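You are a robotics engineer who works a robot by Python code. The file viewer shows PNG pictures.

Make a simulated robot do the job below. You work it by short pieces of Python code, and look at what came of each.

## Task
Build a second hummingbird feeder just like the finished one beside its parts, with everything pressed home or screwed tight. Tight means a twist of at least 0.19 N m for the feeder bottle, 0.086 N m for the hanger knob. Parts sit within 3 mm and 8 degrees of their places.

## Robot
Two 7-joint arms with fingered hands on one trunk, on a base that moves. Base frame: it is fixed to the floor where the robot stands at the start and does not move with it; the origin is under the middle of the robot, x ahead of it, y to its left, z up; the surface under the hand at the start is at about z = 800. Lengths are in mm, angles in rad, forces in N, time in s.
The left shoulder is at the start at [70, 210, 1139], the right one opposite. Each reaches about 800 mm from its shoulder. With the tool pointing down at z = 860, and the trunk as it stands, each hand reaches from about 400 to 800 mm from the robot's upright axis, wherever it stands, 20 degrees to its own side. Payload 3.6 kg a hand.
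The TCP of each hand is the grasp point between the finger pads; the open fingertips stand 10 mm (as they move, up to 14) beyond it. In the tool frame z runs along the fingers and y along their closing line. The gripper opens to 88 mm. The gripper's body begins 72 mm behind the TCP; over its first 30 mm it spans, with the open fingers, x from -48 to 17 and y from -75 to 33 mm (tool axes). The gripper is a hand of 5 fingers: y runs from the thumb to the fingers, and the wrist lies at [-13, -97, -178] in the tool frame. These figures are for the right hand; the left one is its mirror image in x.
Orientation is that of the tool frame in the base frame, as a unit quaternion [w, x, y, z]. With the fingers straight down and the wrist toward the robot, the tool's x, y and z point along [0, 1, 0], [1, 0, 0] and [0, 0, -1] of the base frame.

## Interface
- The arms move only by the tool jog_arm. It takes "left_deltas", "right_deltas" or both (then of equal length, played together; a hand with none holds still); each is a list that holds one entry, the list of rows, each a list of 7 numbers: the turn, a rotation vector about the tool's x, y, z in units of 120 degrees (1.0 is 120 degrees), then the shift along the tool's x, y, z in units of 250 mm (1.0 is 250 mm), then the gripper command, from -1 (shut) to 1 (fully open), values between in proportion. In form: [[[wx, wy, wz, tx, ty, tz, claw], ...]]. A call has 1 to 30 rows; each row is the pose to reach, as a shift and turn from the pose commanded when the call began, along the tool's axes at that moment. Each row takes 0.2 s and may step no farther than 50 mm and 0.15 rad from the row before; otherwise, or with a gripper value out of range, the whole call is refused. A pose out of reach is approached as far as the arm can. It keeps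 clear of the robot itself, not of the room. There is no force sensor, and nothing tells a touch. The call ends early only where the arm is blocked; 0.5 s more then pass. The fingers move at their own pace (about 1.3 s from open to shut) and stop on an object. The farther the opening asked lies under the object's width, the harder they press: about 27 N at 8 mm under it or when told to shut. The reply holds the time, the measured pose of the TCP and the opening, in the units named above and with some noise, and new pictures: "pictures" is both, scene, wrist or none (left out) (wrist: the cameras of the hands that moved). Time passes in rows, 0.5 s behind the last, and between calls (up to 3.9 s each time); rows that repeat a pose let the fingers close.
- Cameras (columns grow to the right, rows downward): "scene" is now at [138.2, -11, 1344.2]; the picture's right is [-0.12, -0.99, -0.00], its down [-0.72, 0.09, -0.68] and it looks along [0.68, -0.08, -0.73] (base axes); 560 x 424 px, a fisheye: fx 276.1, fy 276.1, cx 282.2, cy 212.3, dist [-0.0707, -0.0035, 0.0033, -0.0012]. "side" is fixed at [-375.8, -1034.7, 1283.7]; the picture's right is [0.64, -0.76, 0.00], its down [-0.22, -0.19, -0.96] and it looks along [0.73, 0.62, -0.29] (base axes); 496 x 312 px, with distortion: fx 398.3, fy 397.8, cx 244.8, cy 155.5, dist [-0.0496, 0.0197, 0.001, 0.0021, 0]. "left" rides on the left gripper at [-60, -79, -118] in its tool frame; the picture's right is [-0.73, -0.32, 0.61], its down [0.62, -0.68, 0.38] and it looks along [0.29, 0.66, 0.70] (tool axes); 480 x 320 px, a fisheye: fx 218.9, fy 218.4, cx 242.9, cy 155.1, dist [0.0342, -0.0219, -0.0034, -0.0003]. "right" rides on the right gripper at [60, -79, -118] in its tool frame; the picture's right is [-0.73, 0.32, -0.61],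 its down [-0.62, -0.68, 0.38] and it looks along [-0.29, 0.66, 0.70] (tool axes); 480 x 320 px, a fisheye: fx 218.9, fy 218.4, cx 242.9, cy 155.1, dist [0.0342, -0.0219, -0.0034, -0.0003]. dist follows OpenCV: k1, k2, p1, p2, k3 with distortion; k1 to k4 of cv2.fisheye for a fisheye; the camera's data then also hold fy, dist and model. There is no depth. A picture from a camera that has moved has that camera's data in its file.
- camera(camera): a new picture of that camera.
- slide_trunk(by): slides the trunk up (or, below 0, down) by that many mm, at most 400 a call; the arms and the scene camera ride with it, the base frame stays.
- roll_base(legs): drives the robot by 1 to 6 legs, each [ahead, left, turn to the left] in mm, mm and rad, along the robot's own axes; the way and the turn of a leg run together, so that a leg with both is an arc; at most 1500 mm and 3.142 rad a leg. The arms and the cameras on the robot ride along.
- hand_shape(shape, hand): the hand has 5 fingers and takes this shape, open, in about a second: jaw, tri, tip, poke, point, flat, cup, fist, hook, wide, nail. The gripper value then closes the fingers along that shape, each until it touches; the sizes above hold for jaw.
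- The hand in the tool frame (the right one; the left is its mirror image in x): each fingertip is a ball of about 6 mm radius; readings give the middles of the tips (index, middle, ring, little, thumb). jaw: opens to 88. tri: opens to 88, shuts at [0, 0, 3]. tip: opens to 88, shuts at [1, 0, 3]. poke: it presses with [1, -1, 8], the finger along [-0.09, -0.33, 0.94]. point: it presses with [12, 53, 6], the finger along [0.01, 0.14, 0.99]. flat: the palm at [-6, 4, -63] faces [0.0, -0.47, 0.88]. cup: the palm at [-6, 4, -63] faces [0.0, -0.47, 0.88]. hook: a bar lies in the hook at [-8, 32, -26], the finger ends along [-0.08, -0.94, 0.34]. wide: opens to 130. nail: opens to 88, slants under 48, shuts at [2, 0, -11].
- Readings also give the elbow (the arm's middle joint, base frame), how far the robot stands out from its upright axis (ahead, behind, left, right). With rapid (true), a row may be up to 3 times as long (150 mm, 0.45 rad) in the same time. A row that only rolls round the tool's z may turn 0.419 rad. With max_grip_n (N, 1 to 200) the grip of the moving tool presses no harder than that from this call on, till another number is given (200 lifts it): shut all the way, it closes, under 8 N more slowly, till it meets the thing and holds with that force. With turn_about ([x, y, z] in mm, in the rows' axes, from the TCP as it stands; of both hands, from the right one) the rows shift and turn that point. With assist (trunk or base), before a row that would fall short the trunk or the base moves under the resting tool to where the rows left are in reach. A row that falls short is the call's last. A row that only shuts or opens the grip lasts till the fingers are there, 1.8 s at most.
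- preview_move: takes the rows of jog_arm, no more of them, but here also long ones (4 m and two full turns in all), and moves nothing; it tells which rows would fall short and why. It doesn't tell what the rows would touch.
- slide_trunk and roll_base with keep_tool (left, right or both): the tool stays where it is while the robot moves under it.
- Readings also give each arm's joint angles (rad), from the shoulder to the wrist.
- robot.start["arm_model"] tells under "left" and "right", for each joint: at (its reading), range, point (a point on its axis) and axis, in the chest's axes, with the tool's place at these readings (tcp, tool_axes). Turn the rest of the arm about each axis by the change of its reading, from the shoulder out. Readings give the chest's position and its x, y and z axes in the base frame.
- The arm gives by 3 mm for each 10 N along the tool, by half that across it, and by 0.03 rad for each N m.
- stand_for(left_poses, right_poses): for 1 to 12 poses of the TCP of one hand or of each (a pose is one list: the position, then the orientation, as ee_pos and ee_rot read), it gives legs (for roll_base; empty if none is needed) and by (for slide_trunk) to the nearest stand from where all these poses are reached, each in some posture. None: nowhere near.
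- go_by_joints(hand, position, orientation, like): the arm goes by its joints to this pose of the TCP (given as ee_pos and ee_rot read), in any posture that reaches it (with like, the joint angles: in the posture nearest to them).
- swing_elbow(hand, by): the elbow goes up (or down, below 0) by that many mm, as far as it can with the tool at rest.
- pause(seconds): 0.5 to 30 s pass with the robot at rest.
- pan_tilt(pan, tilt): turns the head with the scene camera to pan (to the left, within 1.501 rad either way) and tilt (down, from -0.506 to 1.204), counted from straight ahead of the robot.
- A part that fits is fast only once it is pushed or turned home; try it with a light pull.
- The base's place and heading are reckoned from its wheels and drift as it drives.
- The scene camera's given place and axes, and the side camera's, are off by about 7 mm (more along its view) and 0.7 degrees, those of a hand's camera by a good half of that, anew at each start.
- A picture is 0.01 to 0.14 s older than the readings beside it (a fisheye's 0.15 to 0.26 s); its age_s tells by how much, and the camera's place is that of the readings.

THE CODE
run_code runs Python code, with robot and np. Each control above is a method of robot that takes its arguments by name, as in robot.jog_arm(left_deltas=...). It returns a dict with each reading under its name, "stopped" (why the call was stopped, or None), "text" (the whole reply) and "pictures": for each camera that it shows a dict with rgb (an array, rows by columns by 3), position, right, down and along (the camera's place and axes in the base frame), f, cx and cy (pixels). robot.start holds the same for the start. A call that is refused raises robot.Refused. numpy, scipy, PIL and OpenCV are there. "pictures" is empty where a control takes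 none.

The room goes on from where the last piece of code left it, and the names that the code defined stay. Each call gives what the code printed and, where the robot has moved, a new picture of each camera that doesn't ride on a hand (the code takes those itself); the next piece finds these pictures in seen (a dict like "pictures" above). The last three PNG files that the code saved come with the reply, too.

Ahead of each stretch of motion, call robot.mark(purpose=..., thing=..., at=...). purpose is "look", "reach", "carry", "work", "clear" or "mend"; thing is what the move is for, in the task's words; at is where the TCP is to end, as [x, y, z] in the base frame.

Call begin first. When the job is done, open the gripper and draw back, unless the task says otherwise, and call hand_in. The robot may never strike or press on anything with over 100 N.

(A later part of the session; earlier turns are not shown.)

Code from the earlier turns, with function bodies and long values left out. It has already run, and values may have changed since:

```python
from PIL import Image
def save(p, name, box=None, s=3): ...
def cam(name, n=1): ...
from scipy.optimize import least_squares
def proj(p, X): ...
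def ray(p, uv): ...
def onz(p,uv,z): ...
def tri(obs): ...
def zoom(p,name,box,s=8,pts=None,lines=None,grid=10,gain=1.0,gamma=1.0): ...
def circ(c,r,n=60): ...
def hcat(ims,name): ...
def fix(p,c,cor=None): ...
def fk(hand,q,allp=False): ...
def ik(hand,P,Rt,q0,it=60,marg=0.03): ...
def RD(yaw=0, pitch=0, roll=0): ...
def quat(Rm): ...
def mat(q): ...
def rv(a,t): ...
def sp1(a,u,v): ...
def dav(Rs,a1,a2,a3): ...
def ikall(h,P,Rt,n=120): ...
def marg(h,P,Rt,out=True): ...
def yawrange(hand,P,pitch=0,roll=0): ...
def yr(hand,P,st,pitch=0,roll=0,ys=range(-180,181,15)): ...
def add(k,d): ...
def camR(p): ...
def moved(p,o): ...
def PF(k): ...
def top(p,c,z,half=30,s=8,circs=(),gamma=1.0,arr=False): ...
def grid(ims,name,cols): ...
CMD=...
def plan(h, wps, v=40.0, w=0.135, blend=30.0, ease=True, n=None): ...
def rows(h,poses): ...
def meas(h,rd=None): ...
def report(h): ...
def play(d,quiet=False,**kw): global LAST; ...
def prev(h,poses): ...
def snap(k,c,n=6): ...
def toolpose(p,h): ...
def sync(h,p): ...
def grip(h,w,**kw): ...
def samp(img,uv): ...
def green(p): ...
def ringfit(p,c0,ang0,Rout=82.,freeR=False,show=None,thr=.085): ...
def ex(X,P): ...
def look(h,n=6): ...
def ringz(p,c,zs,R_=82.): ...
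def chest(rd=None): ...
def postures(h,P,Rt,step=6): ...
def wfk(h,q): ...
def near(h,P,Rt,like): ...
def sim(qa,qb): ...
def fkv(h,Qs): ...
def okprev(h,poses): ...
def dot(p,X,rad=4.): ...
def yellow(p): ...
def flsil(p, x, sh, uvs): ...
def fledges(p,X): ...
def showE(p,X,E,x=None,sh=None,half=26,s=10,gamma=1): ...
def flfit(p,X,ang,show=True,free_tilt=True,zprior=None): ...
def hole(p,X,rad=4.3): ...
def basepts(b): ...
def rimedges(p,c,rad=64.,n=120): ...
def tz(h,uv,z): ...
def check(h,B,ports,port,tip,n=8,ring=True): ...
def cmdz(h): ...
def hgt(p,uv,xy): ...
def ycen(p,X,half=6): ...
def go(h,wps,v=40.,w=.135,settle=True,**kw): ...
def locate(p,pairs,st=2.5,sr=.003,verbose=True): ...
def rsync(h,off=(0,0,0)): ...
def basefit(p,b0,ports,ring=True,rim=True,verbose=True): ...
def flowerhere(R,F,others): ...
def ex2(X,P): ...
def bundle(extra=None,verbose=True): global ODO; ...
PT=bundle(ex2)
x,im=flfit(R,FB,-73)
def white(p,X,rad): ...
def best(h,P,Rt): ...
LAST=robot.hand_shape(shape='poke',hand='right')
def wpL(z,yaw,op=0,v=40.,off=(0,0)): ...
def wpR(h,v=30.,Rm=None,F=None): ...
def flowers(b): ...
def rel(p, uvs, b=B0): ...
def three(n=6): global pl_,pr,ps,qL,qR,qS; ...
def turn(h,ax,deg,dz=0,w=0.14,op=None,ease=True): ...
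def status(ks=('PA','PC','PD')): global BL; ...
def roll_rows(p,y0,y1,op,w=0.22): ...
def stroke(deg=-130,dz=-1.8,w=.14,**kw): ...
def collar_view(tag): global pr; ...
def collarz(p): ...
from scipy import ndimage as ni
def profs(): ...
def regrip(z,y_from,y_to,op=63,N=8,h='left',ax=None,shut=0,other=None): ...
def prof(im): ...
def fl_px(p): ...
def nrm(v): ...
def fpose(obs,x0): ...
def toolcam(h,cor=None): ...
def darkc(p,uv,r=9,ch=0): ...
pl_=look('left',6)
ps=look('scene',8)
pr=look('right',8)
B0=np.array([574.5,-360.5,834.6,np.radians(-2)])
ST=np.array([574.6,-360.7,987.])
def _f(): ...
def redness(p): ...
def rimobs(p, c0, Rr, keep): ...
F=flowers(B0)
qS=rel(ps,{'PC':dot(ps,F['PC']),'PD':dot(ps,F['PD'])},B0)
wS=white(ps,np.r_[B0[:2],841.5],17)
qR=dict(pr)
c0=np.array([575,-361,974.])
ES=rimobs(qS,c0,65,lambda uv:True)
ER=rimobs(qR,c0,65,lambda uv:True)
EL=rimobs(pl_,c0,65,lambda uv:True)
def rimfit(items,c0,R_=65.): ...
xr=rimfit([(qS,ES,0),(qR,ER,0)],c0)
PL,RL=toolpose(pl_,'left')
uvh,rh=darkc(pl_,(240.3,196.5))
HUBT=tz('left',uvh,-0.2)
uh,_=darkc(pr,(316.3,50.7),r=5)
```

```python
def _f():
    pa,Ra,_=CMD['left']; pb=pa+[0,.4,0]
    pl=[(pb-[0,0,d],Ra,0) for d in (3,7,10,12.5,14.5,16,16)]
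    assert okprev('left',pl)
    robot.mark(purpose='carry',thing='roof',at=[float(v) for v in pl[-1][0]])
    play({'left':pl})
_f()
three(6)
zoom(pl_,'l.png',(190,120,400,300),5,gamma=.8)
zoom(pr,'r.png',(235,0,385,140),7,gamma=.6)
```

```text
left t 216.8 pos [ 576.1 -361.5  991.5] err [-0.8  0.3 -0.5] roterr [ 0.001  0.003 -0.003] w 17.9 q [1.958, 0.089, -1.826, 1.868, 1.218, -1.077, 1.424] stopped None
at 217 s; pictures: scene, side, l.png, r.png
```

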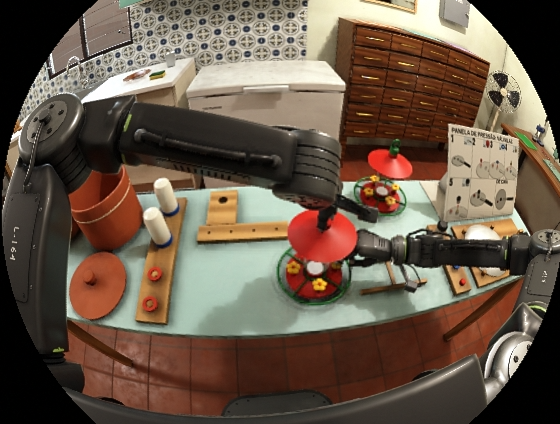

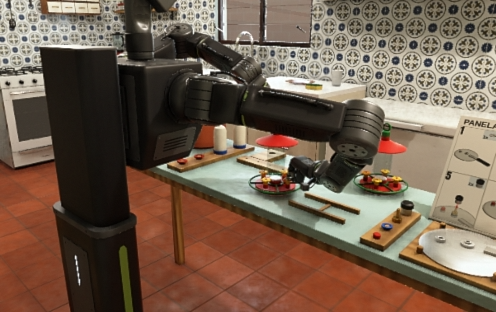

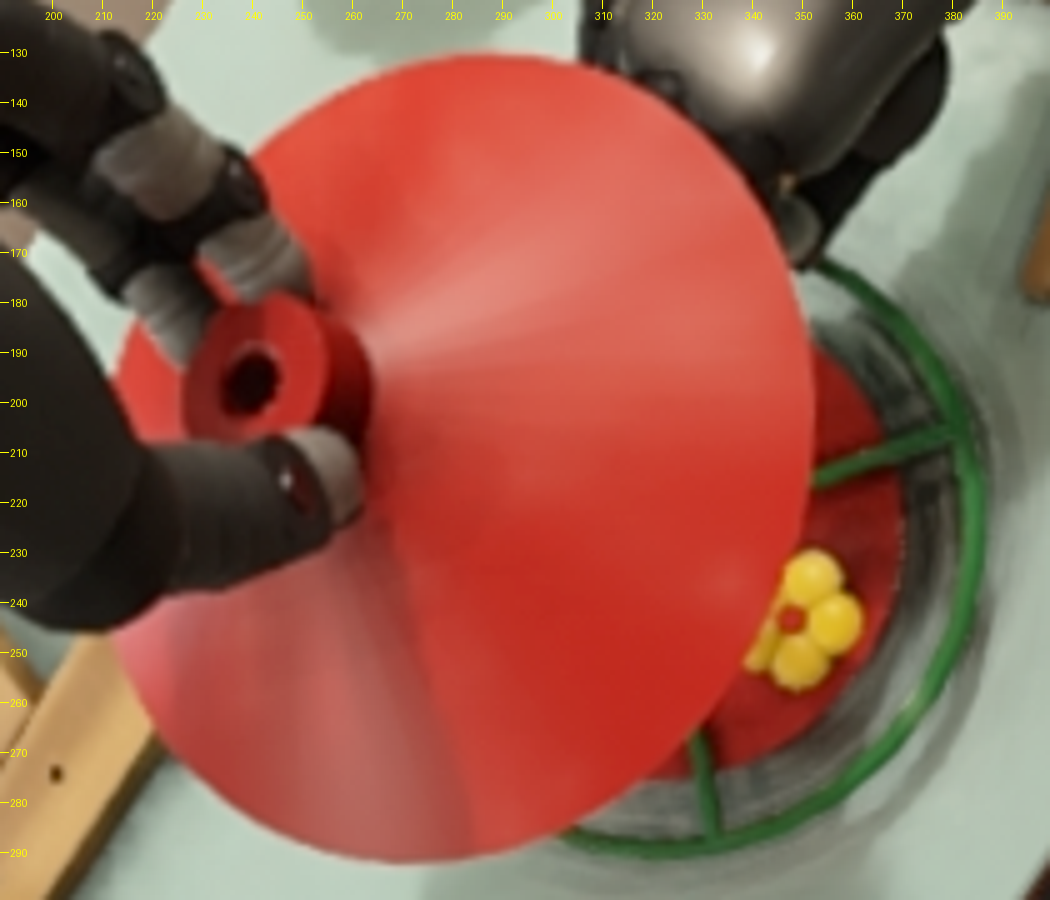

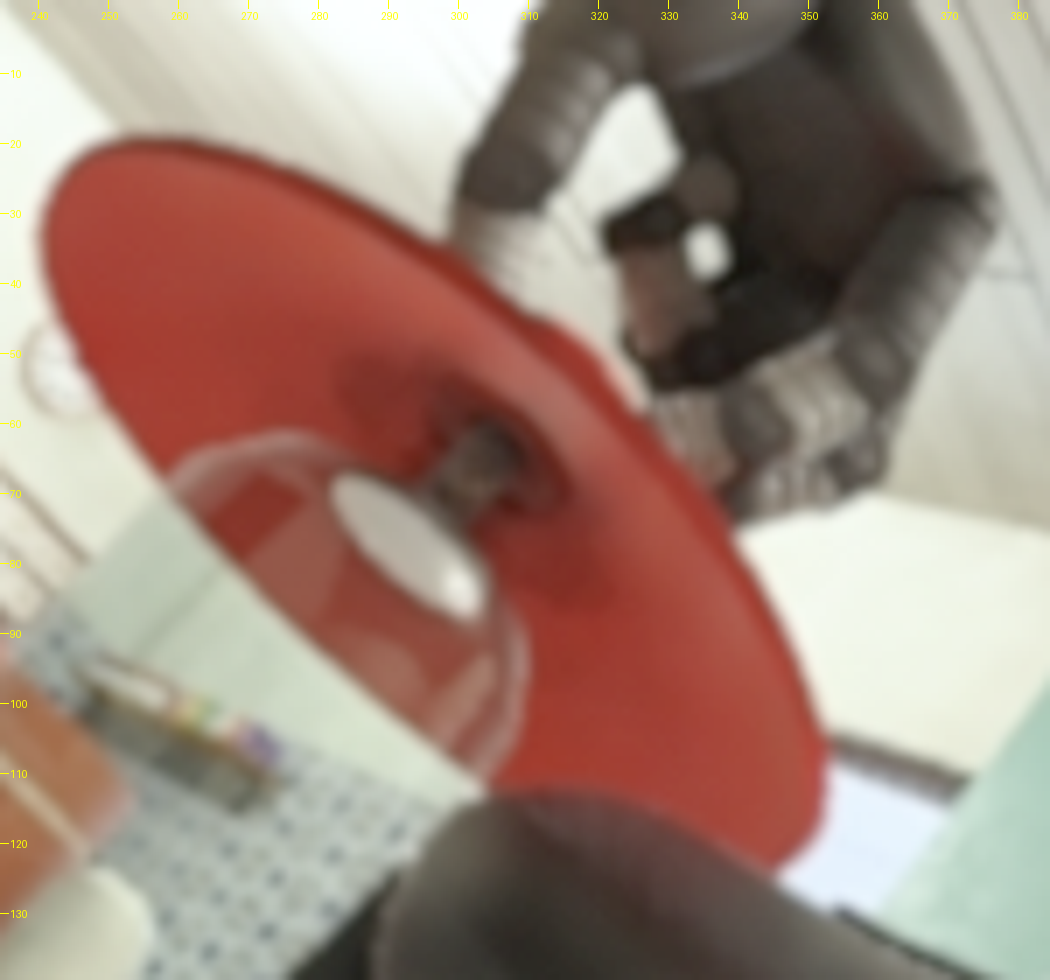

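```python
def _f():
    pa,Ra,_=CMD['left']
    pl=[(pa-[0,0,d],Ra,0) for d in (4,9,13,16,18,19.5,19.5)]
    assert okprev('left',pl)
    robot.mark(purpose='carry',thing='roof',at=[float(v) for v in pl[-1][0]])
    play({'left':pl}); report('right')
_f()
three(6)
zoom(pl_,'l.png',(190,120,400,300),5,gamma=.8)
zoom(pr,'r.png',(220,10,370,150),7,gamma=.6)
```

```text
left t 218.7 pos [ 574.7 -361.2  973.5] err [-2.2  0.6  1. ] roterr [ 0.002  0.001 -0.003] w 18.4 q [1.925, 0.082, -1.85, 1.874, 1.164, -1.068, 1.456] stopped None
right t 218.7 pos [ 575.4 -410.6  853.7] err [-0.9 -0.7  1.8] roterr [ 0.007  0.001 -0.003] w 0.0 q [1.367, 1.248, -2.072, 1.84, 0.358, 0.646, 0.703] stopped None
at 219 s; pictures: scene, side, l.png, r.png
```

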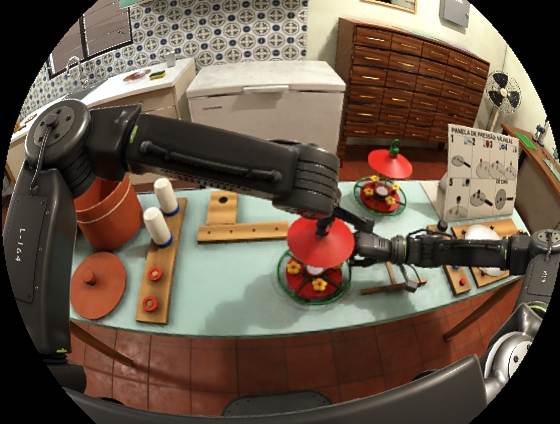

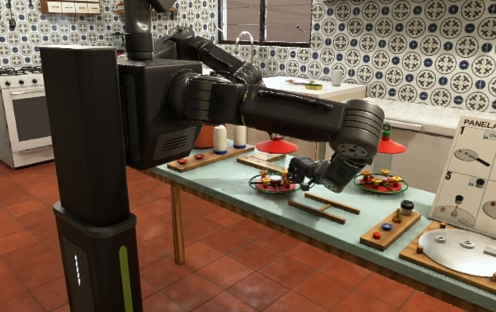

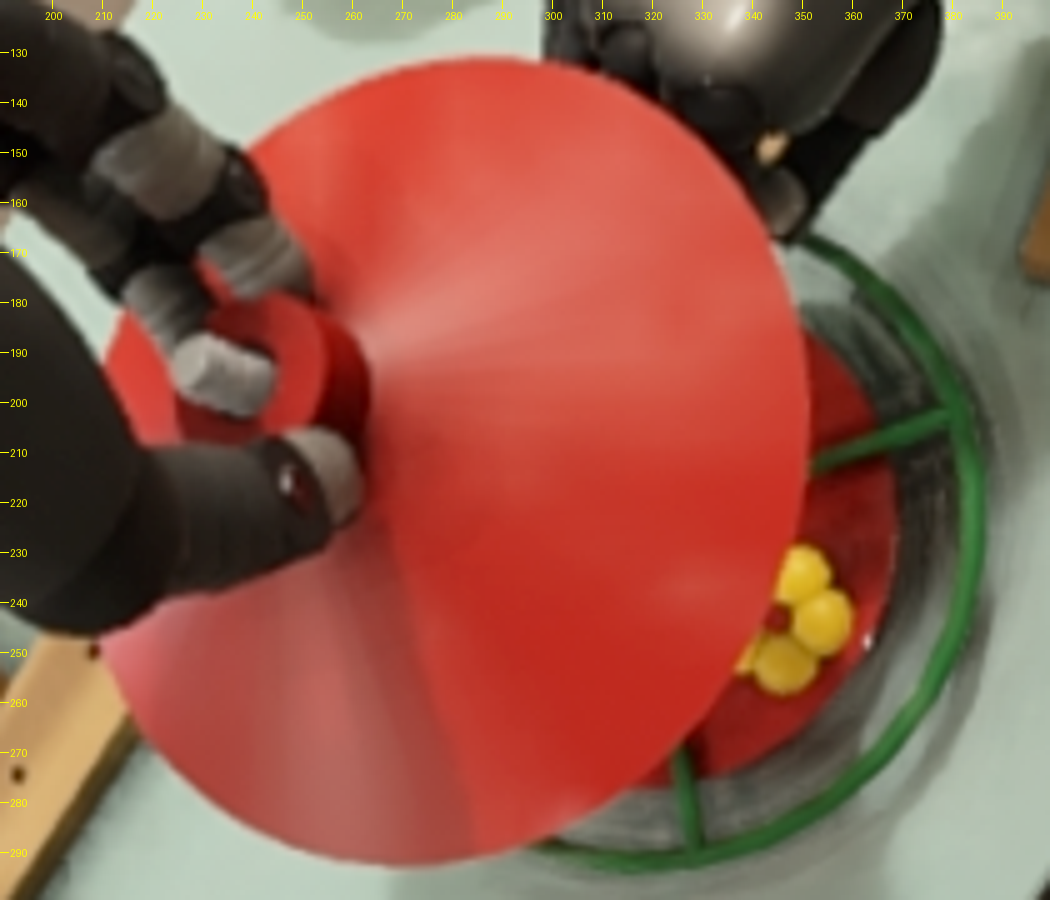

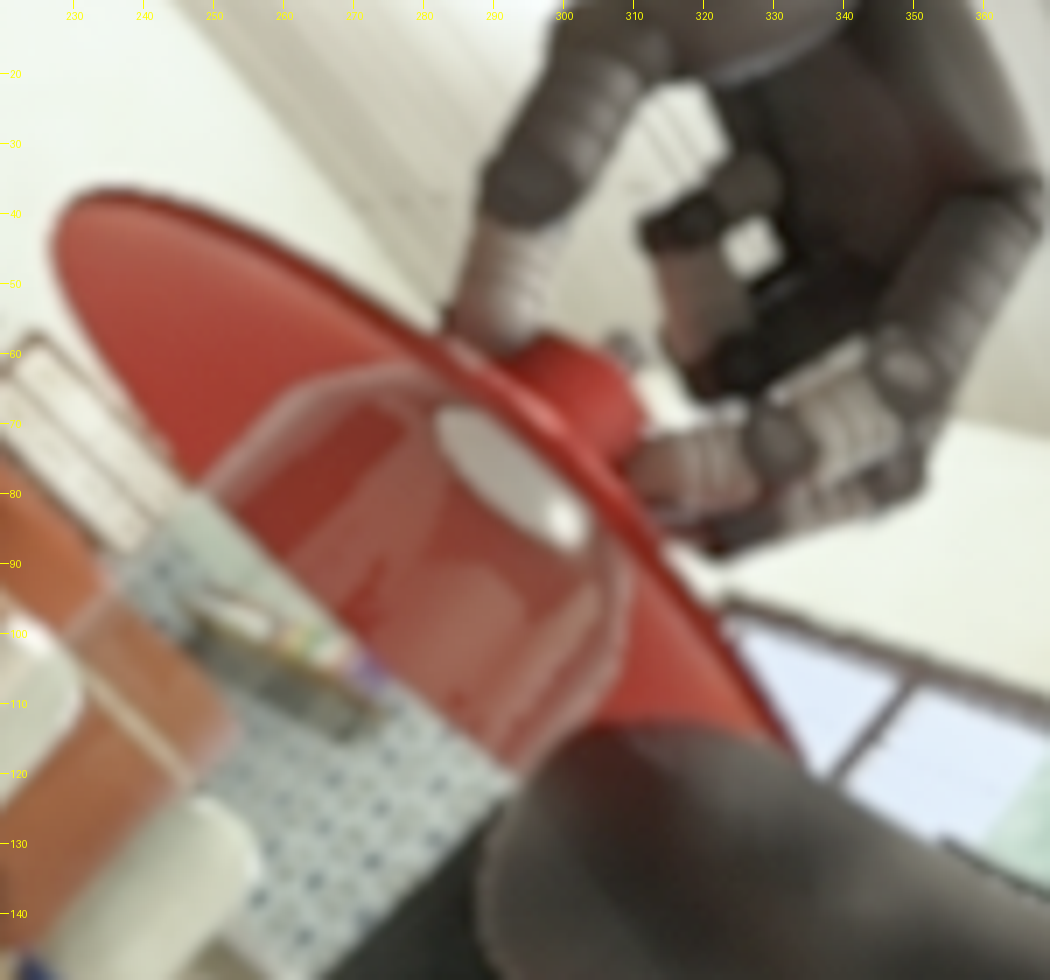

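```python
KN=np.array([612.8,466.6,815.])
ims=[]
for k in ('L0','S0','S1','L1'):
    p=PF(k); uv=proj(p,KN)[0]; print(k,uv.round(1),p['position'].round(),np.linalg.norm(p['position']-KN).round())
    u,v=np.round(uv).astype(int)
    if 0<u<p['rgb'].shape[1] and 0<v<p['rgb'].shape[0]: ims.append(zoom(p,None,(u-25,v-25,u+25,v+25),9,gamma=.8,pts=np.array([KN-[0,0,15],PT['loop']])))
def hc(ims,name):
    W=sum(i.width for i in ims); Hh=max(i.height for i in ims); o=Image.new('RGB',(W,Hh)); x=0
    for i in ims: o.paste(i,(x,0)); x+=i.width
    o.save(name)
hc(ims,'h.png')
Image.fromarray(PF('L0')['rgb']).resize((1200,800),Image.BICUBIC).save('l.png')
Image.fromarray(PF('S0')['rgb']).resize((1120,848),Image.BICUBIC).save('s.png')
```

```text
L0 [194.4 271.3] [ 458.   77. 1178.] 555.0
S0 [ 99.3 234.1] [ 131.  -17. 1349.] 867.0
S1 [ 43.9 271.5] [ 272. -244. 1349.] 952.0
L1 [160.4 337.4] [ 598. -148. 1180.] 715.0
at 219 s; pictures: h.png, l.png, s.png
```

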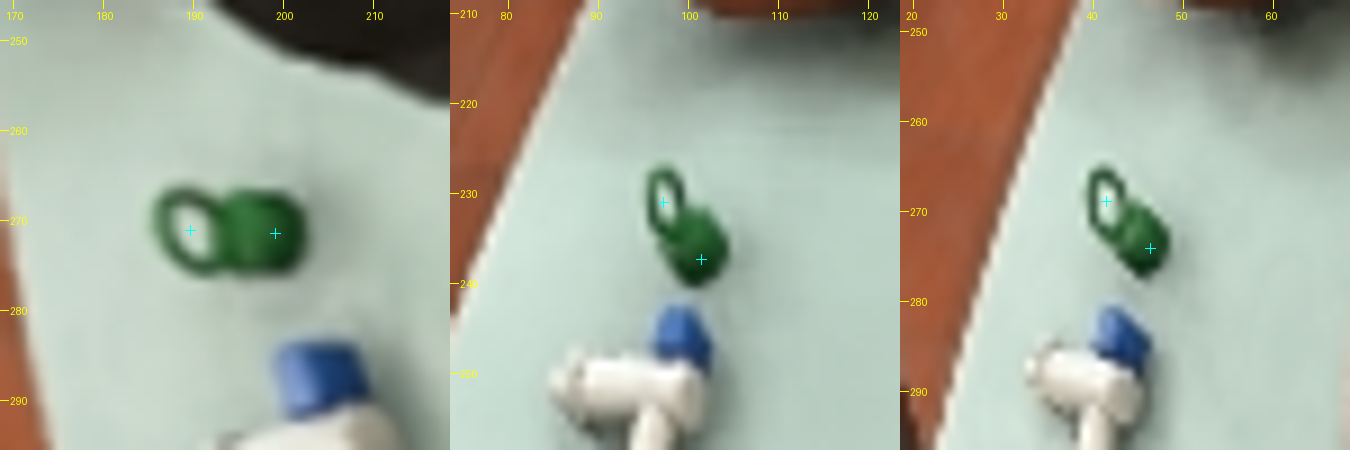

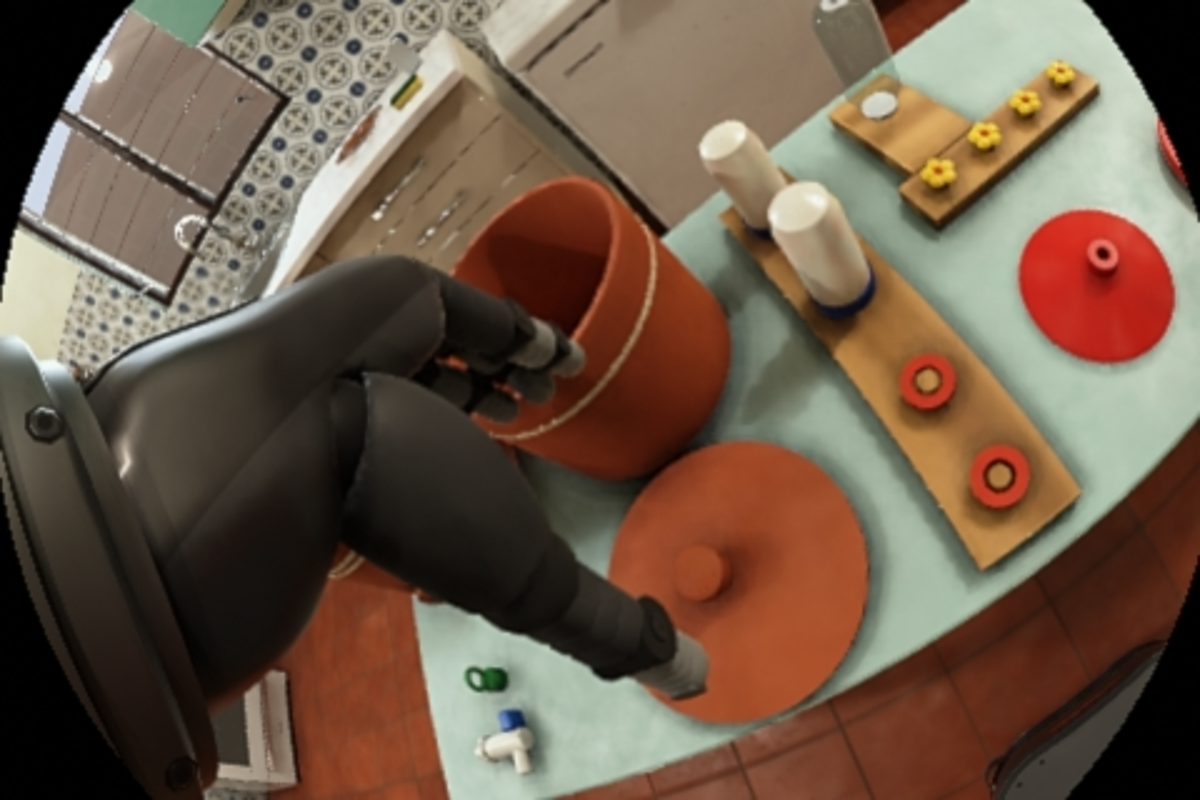

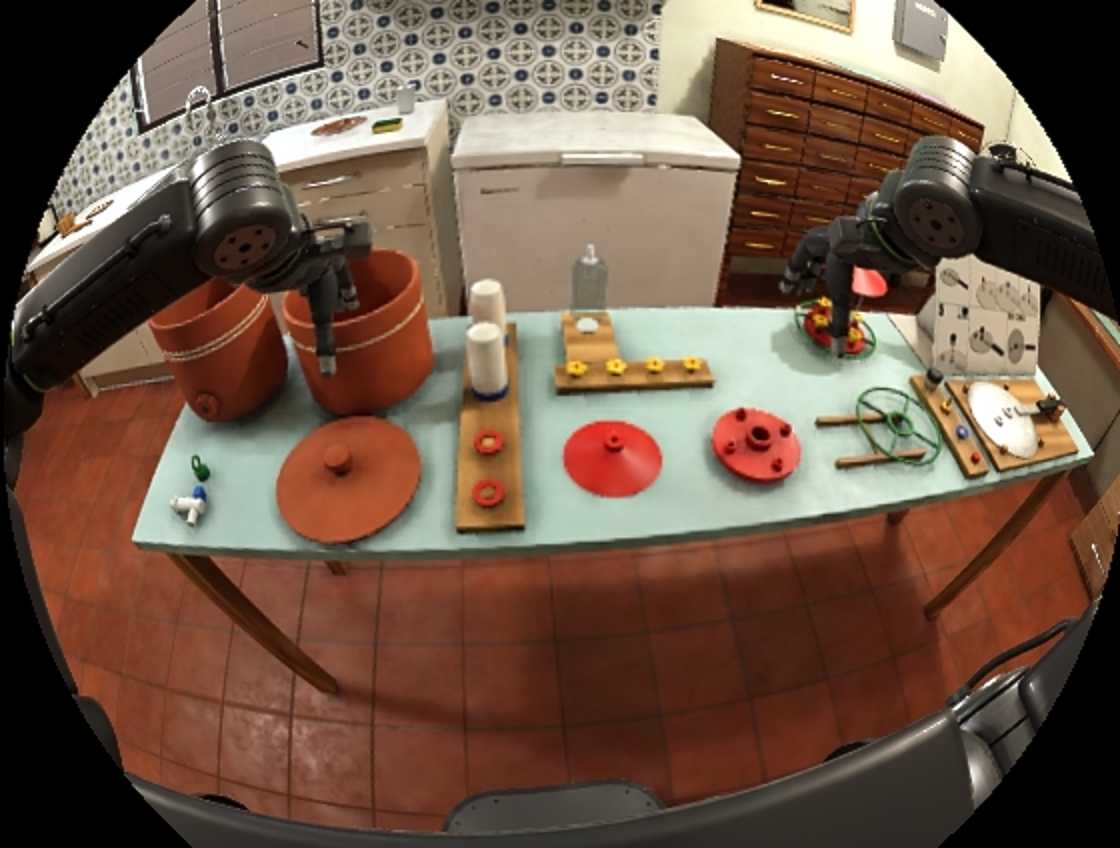

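```python
def loopc(c,yaw,r=9.5,n=40):
    t=np.linspace(0,2*np.pi,n); e=np.array([np.cos(np.radians(yaw)),np.sin(np.radians(yaw)),0])
    return c+r*(np.outer(np.cos(t),e)+np.outer(np.sin(t),[0,0,1]))
best_=[]
for yaw in range(0,180,5):
    for r in (8,9,10,11):
        sc=0
        for k in ('L0','S0','S1'):
            p=PF(k); uv=proj(p,loopc(PT['loop'],yaw,r)); sc+=ni.map_coordinates(p['rgb'][...,0].astype(float),[uv[:,1],uv[:,0]],order=1).mean()
        best_.append((sc,yaw,r))
best_.sort(); print(best_[:5])
_,ly,lr=best_[0]
ims=[]
for k in ('L0','S0','S1'):
    p=PF(k); u,v=np.round(proj(p,KN)[0]).astype(int)
    ims.append(zoom(p,None,(u-15,v-15,u+15,v+20),14,gamma=.8,lines=[loopc(PT['loop'],ly,lr),circ(np.r_[KN[:2],801],11),circ(np.r_[KN[:2],817],11)]))
hc(ims,'h.png')
S0_,S1_,L0_=PF('S0'),PF('S1'),PF('L0')
print('blue',tri([(S0_,(99.5,246.5)),(L0_,(204,288)),(S1_,(43,283.5))]))
print('tap end',tri([(S0_,(87,251)),(S1_,(34.5,288)),(L0_,(192,299))]))
print('spigot hole',onz(S0_,(103,203),835),'pot bottom near',onz(S0_,(115,210),800),onz(S0_,(175,208),800),'lid knob',tri([(S0_,(168.5,227)),(L0_,(279,229))]))
zoom(S0_,'s.png',(60,110,260,280),5,grid=20); zoom(S1_,'s1.png',(0,140,170,310),6,grid=20)
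```

```text
[(np.float64(185.32284881602436), 5, 10), (np.float64(185.45938002177758), 0, 10), (np.float64(189.71595131471628), 175, 10), (np.float64(190.31628042365625), 10, 10), (np.float64(193.02653596283716), 175, 9)]
blue (array([564.8, 448.7, 816.9]), [1.0, 1.1, 2.0])
tap end (array([549.5, 497.6, 816.4]), [1.0, 2.1, 1.9])
spigot hole [728.41277373 482.44429342 835.        ] pot bottom near [725.51026683 446.55823305 800.        ] [702.2175883  219.90952113 800.        ] lid knob (array([580.2, 206.9, 854.4]), [1.1, 1.1])
at 219 s; pictures: h.png, s.png, s1.png
```

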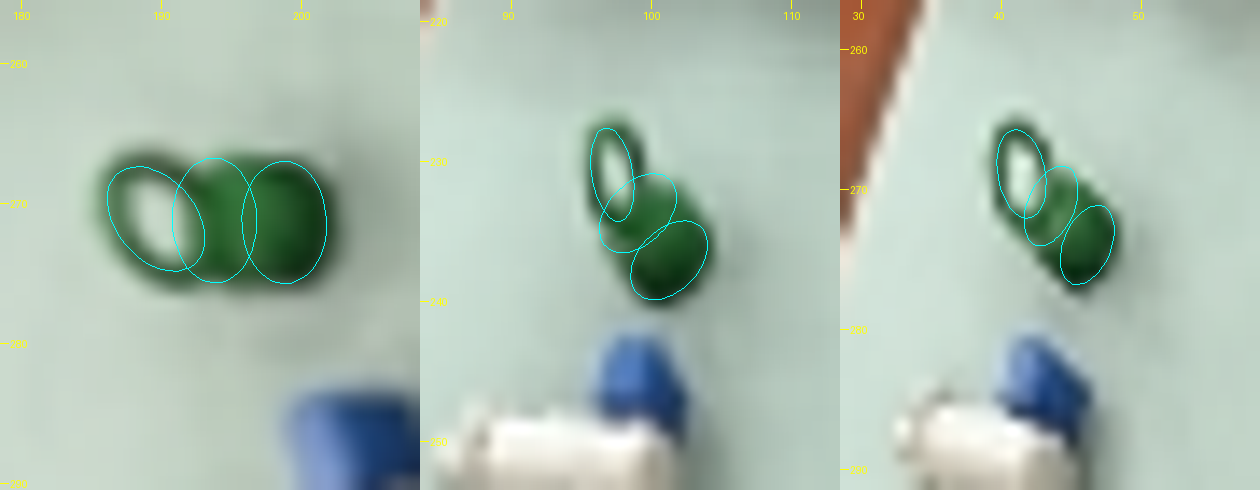

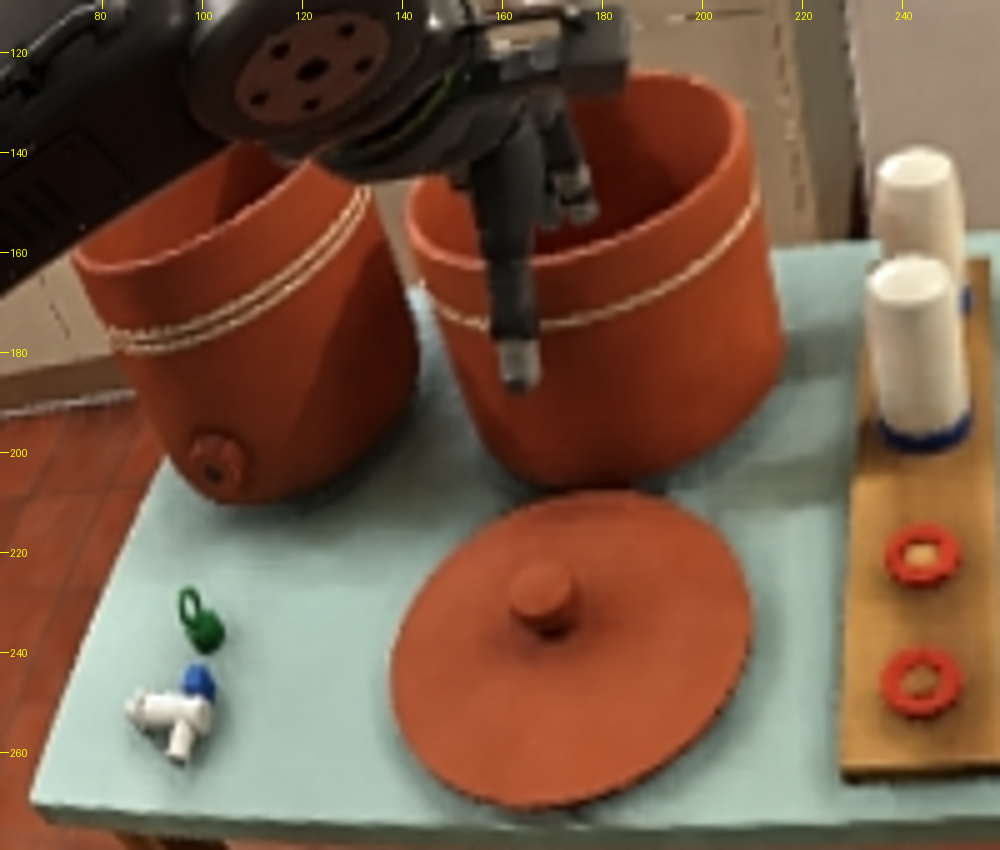

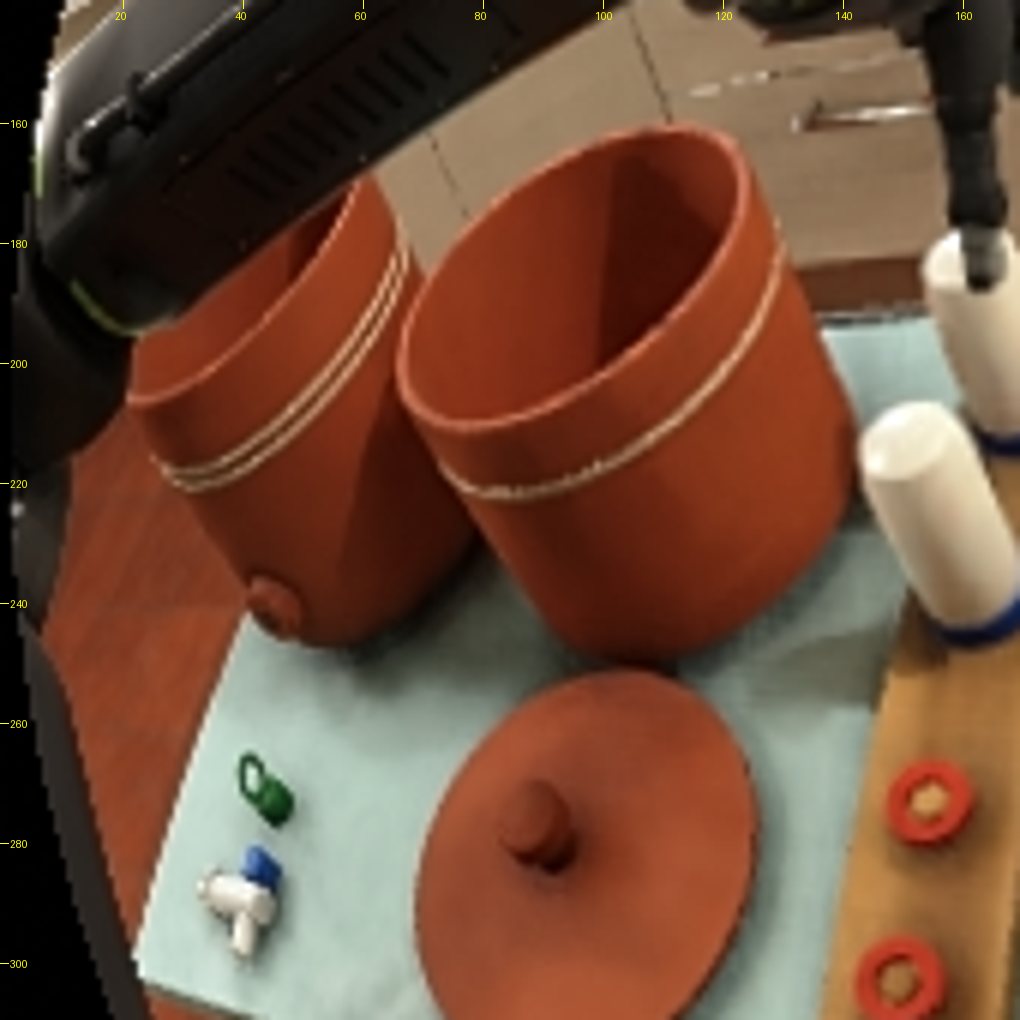

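```python
def fitcirc(obs,x0):
    def f(x):
        return np.concatenate([np.hypot(*(onz(p,np.array(E,float),x[2])[:,:2]-x[:2]).T)-x[3] for p,E in obs])
    s=least_squares(f,x0); print(s.x.round(),np.abs(s.fun).max().round(1)); return s.x
P1=fitcirc([(S1_,[(66,200),(76,210.5),(95,205),(115,191),(123,172),(112,160.5),(90,168),(75,182)]),(S0_,[(141,153),(150,161),(180,159),(200,150),(209,134),(195,124)])],[800,200,990,100])
P2=fitcirc([(S1_,[(21,206),(32,205),(45,195),(57,180),(59.5,170)]),(S0_,[(74.5,160),(85,163.5),(100,160),(115,150),(121,143)])],[820,470,990,100])
c,Rc=chest()
for yw in (50,60,70,80,90):
    Q,mg,E=ikall('left',Rc.T@(np.array([613,467,813.])-c),Rc.T@RD(yw),180)
    i=mg.argmax(); print(yw,Q[i].round(2),mg[i].round(2),(Rc@E[i]+c).round())
def knobway():
    pa,Ra,_=CMD['left']
    return plan('left',[(pa+[0,0,3],Ra,44,3),(pa+[0,2,38],RD(-29),44,18),([598,-270,1022],RD(-20),44,36),([618,-20,1010],RD(12),44,44),([592,220,965],RD(46),44,44),([600,410,905],RD(70),44,40),([613,463,875],RD(75),44,24),([614,466.6,860],RD(75),44,10)])
pl=knobway(); print(len(pl),[p[0].round() for p in pl]); print(okprev('left',pl))
```

```text
[791. 192. 974. 101.] 4.3
[817. 459. 998.  99.] 7.8
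50 [ 1.25  1.33 -1.71  0.98  1.28 -0.62  0.81] 0.79 [ 304.  272. 1104.]
60 [ 1.35  1.3  -1.84  0.99  1.18 -0.71  1.08] 0.71 [ 314.  269. 1108.]
70 [ 1.33  0.35  1.81  0.97 -1.35 -0.68 -0.2 ] 0.74 [ 479.  112. 1067.]
80 [ 1.33  0.34  1.81  0.91 -1.59 -0.67  0.16] 0.74 [ 480.  111. 1068.]
90 [ 1.35  0.37  1.84  0.83 -1.87 -0.7   0.53] 0.71 [ 478.  117. 1072.]
27 [array([ 577., -362.,  974.]), array([ 577., -361.,  984.]), array([ 577., -360., 1002.]), array([ 581., -341., 1013.]), array([ 590., -306., 1017.]), array([ 597., -270., 1021.]), array([ 601., -228., 1020.]), array([ 605., -184., 1018.]), array([ 608., -141., 1016.]), array([ 612.,  -97., 1014.]), array([ 615.,  -53., 1012.]), array([ 617.,  -10., 1008.]), array([ 612.,   33., 1000.]), array([608.,  76., 992.]), array([603., 119., 984.]), array([598., 162., 976.]), array([594., 205., 968.]), array([593., 245., 957.]), array([595., 283., 945.]), array([596., 321., 933.]), array([598., 359., 921.]), array([600., 396., 909.]), array([603., 423., 898.]), array([608., 444., 886.]), array([613., 461., 875.]), array([614., 465., 865.]), array([614., 467., 860.])]
True
at 219 s; pictures: scene, side
```

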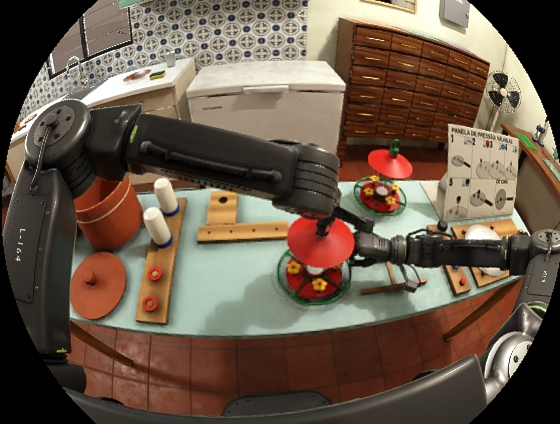

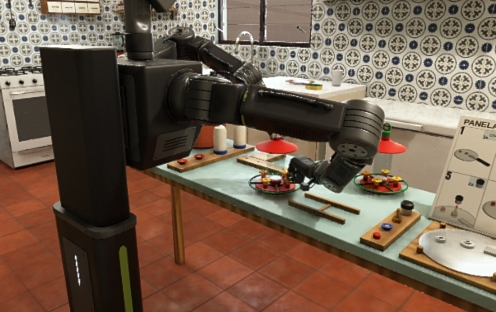

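```python
def _f():
    pa,Ra,_=CMD['left']; pb=pa+[-.5,0,1.5]
    robot.mark(purpose='clear',thing='roof',at=[float(v) for v in pb+[0,0,35]])
    pl0=[(pb,Ra,0),(pb,Ra,42)]
    keep=list(CMD['left']); CMD['left']=[pb,Ra,42]
    pl=plan('left',[(pb+[0,2,38],RD(-29),42,18),([598,-270,1022],RD(-20),42,36),([618,-20,1010],RD(12),42,44),([592,220,965],RD(46),42,44),([600,410,905],RD(70),42,40),([613,463,875],RD(75),42,24),([614,466.6,860],RD(75),42,10)])
    a,b=pl[-2],pl[-1]; pl=pl[:-1]+[(b[0]+.08*(a[0]-b[0]),b[1],b[2]),b]
    CMD['left']=keep
    assert okprev('left',pl0+pl); print(len(pl))
    play({'left':pl0})
    robot.mark(purpose='reach',thing='hanger knob',at=[float(v) for v in pl[-1][0]])
    play({'left':pl}); report('right')
_f()
three(6)
Image.fromarray(pl_['rgb']).resize((1200,800),Image.BICUBIC).save('l.png')
zoom(pr,'r.png',(70,10,350,290),4,gamma=.7,grid=20)
zoom(ps,'s.png',(260,140,430,320),6,gamma=.8)
```

```text
28
left t 220.5 pos [ 575.3 -361.   974.4] err [-1.1  0.8  0.4] roterr [ 0.001  0.003 -0.003] w 42.3 q [1.925, 0.08, -1.848, 1.874, 1.166, -1.07, 1.456] stopped None
left t 227.1 pos [613.5 467.  859.8] err [-0.5  0.4 -0.2] roterr [-0.002 -0.002 -0.005] w 42.4 q [1.723, 1.288, -2.185, 1.056, 1.171, -0.929, 1.354] stopped None
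right t 227.1 pos [ 574.5 -409.3  854.1] err [-1.8  0.6  2.2] roterr [ 0.005  0.    -0.002] w 0.0 q [1.365, 1.25, -2.066, 1.84, 0.351, 0.648, 0.709] stopped None
at 227 s; pictures: scene, side, l.png, r.png, s.png
```

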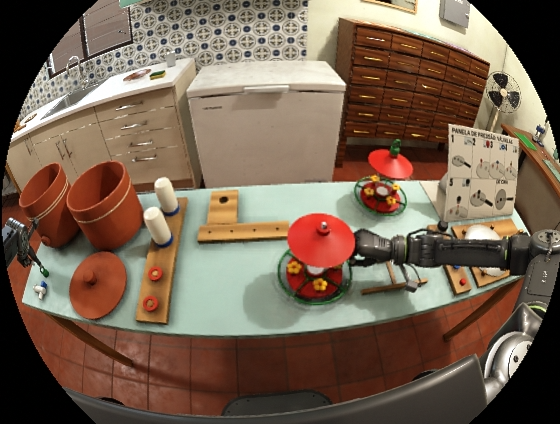

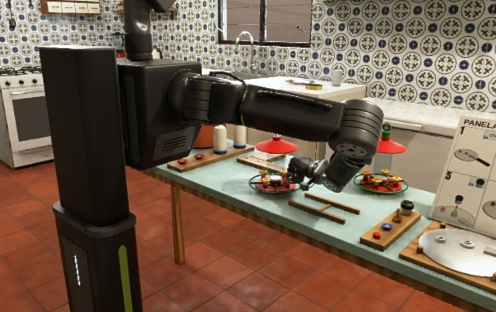

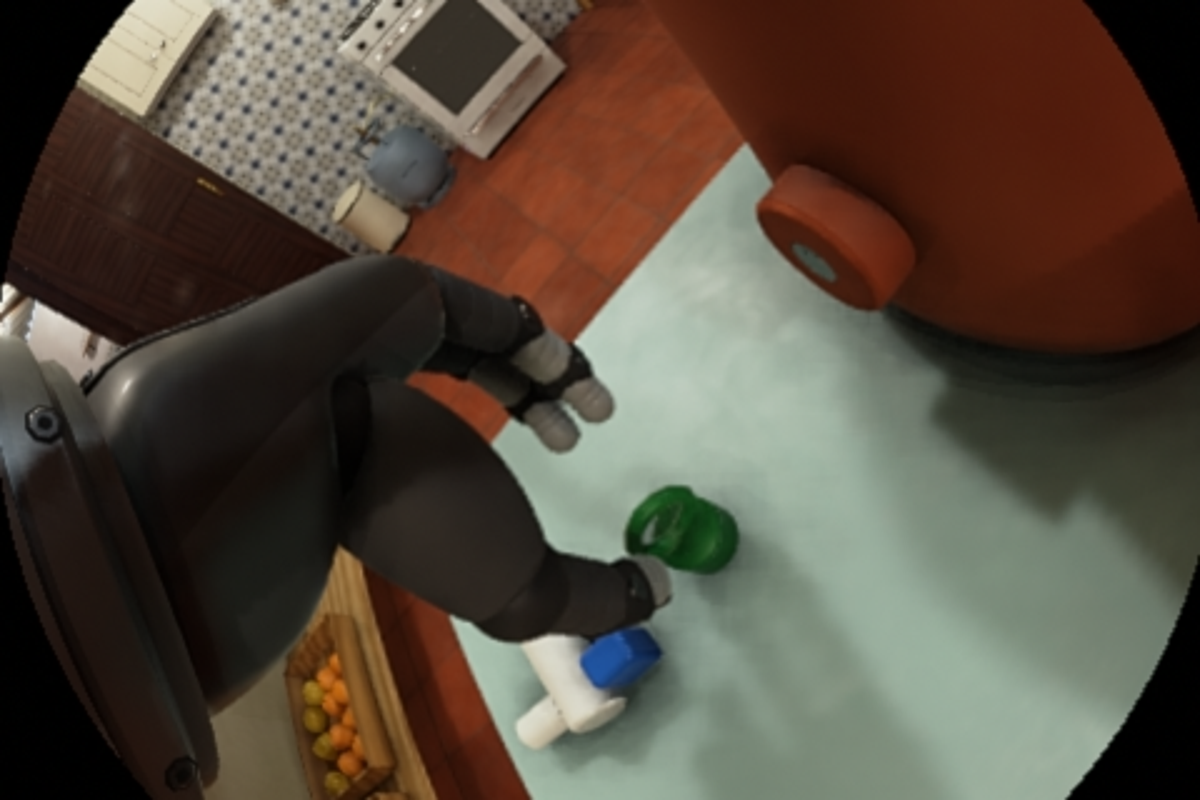

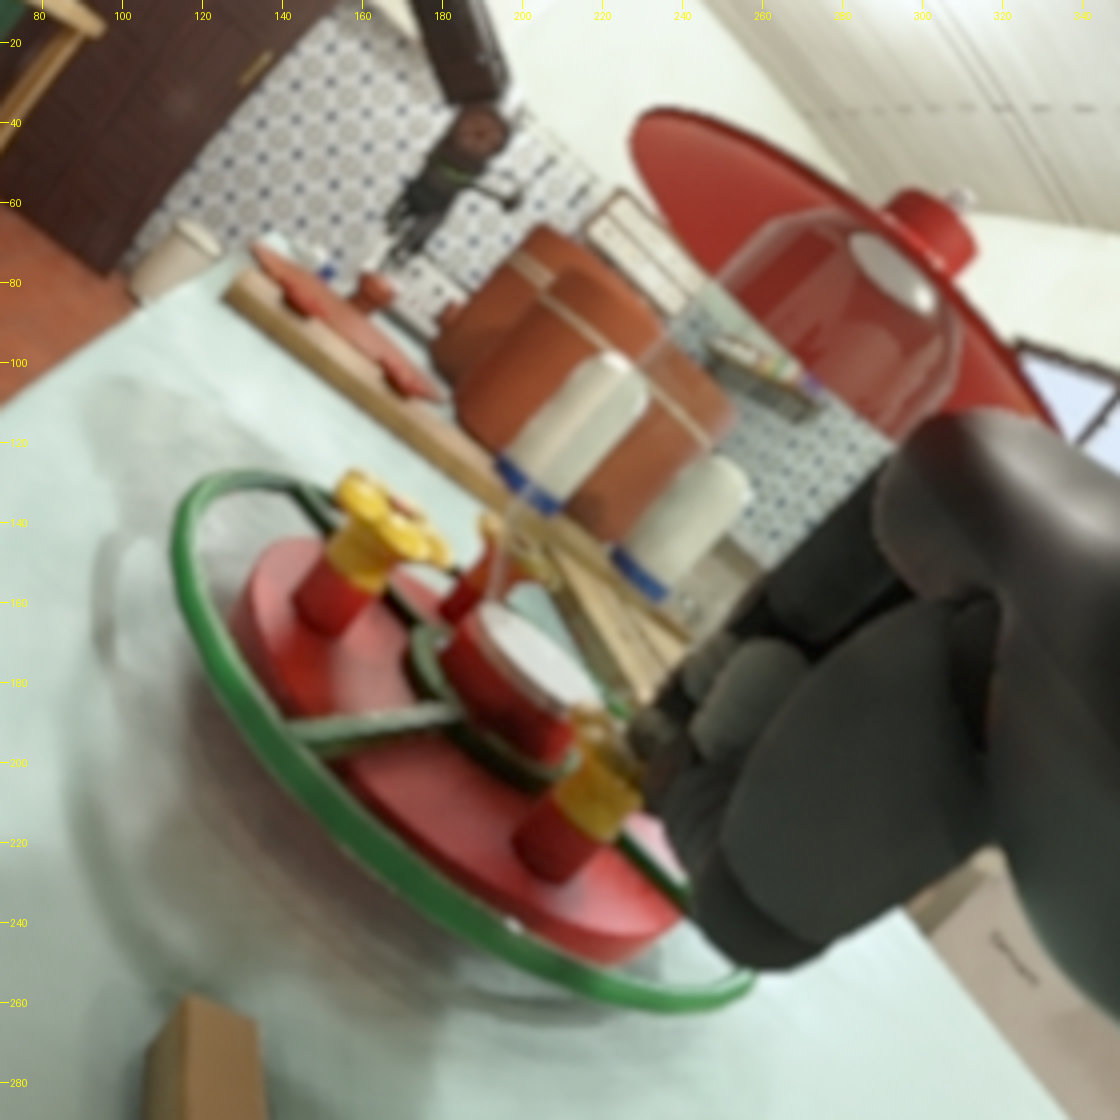

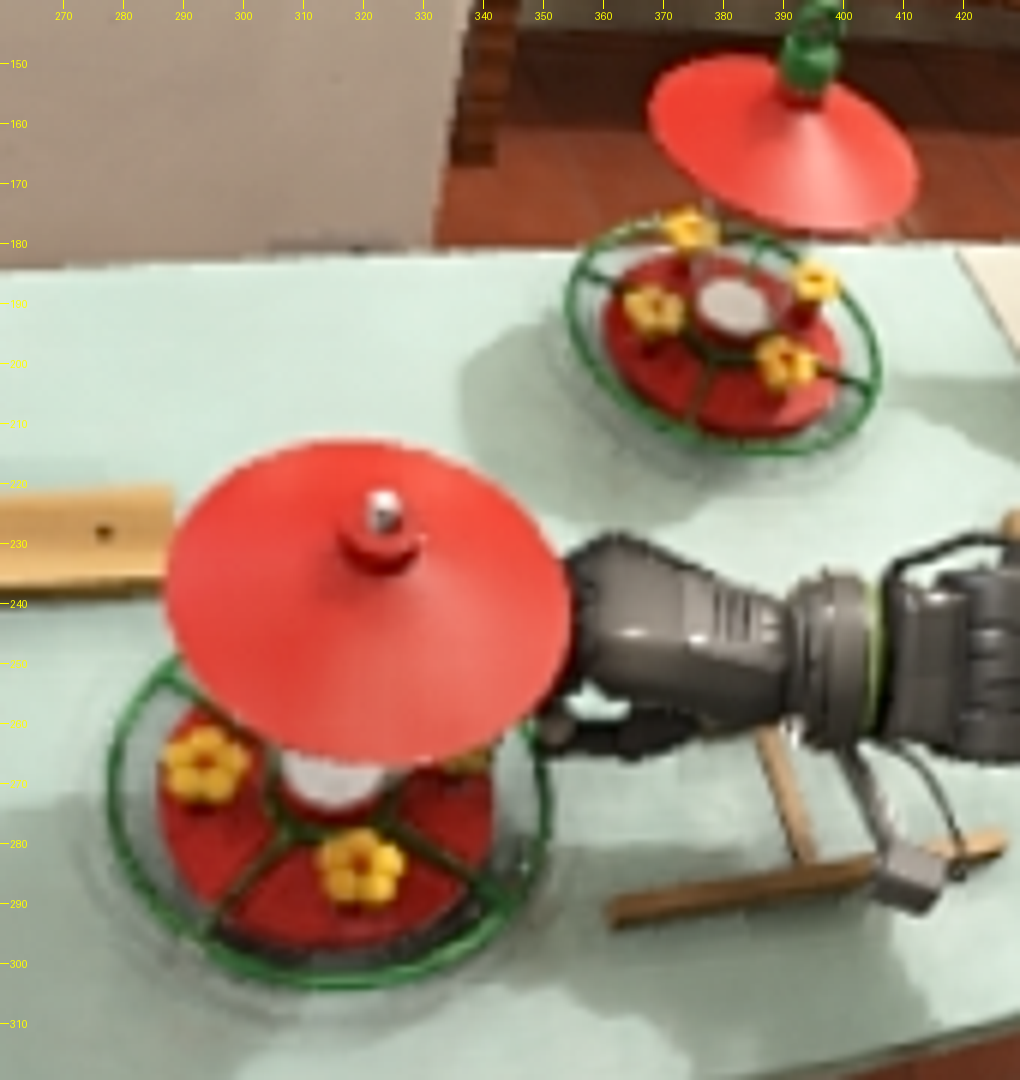

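```python
PL,RL=toolpose(pl_,'left'); print(PL)
def knoblines(c,zb,yaw,Rm=np.eye(3),hb=16.,rb=11.,zl=29.5,rl=10.):
    o=np.r_[c[:2],zb]; Ls=[circ(np.zeros(3),rb),circ(np.array([0,0,hb]),rb),loopc(np.array([0,0,zl]),yaw,rl)]
    return [o+L@Rm.T for L in Ls]
a=zoom(pl_,None,(240,180,310,245),12,gamma=.55,lines=knoblines(KN,800.5,3)); b=zoom(pl_,None,(240,180,310,245),12,gamma=.55)
hc([a,b],'h.png')
```

```text
[613.20172318 468.07801785 860.61048342]
at 227 s; pictures: h.png
```

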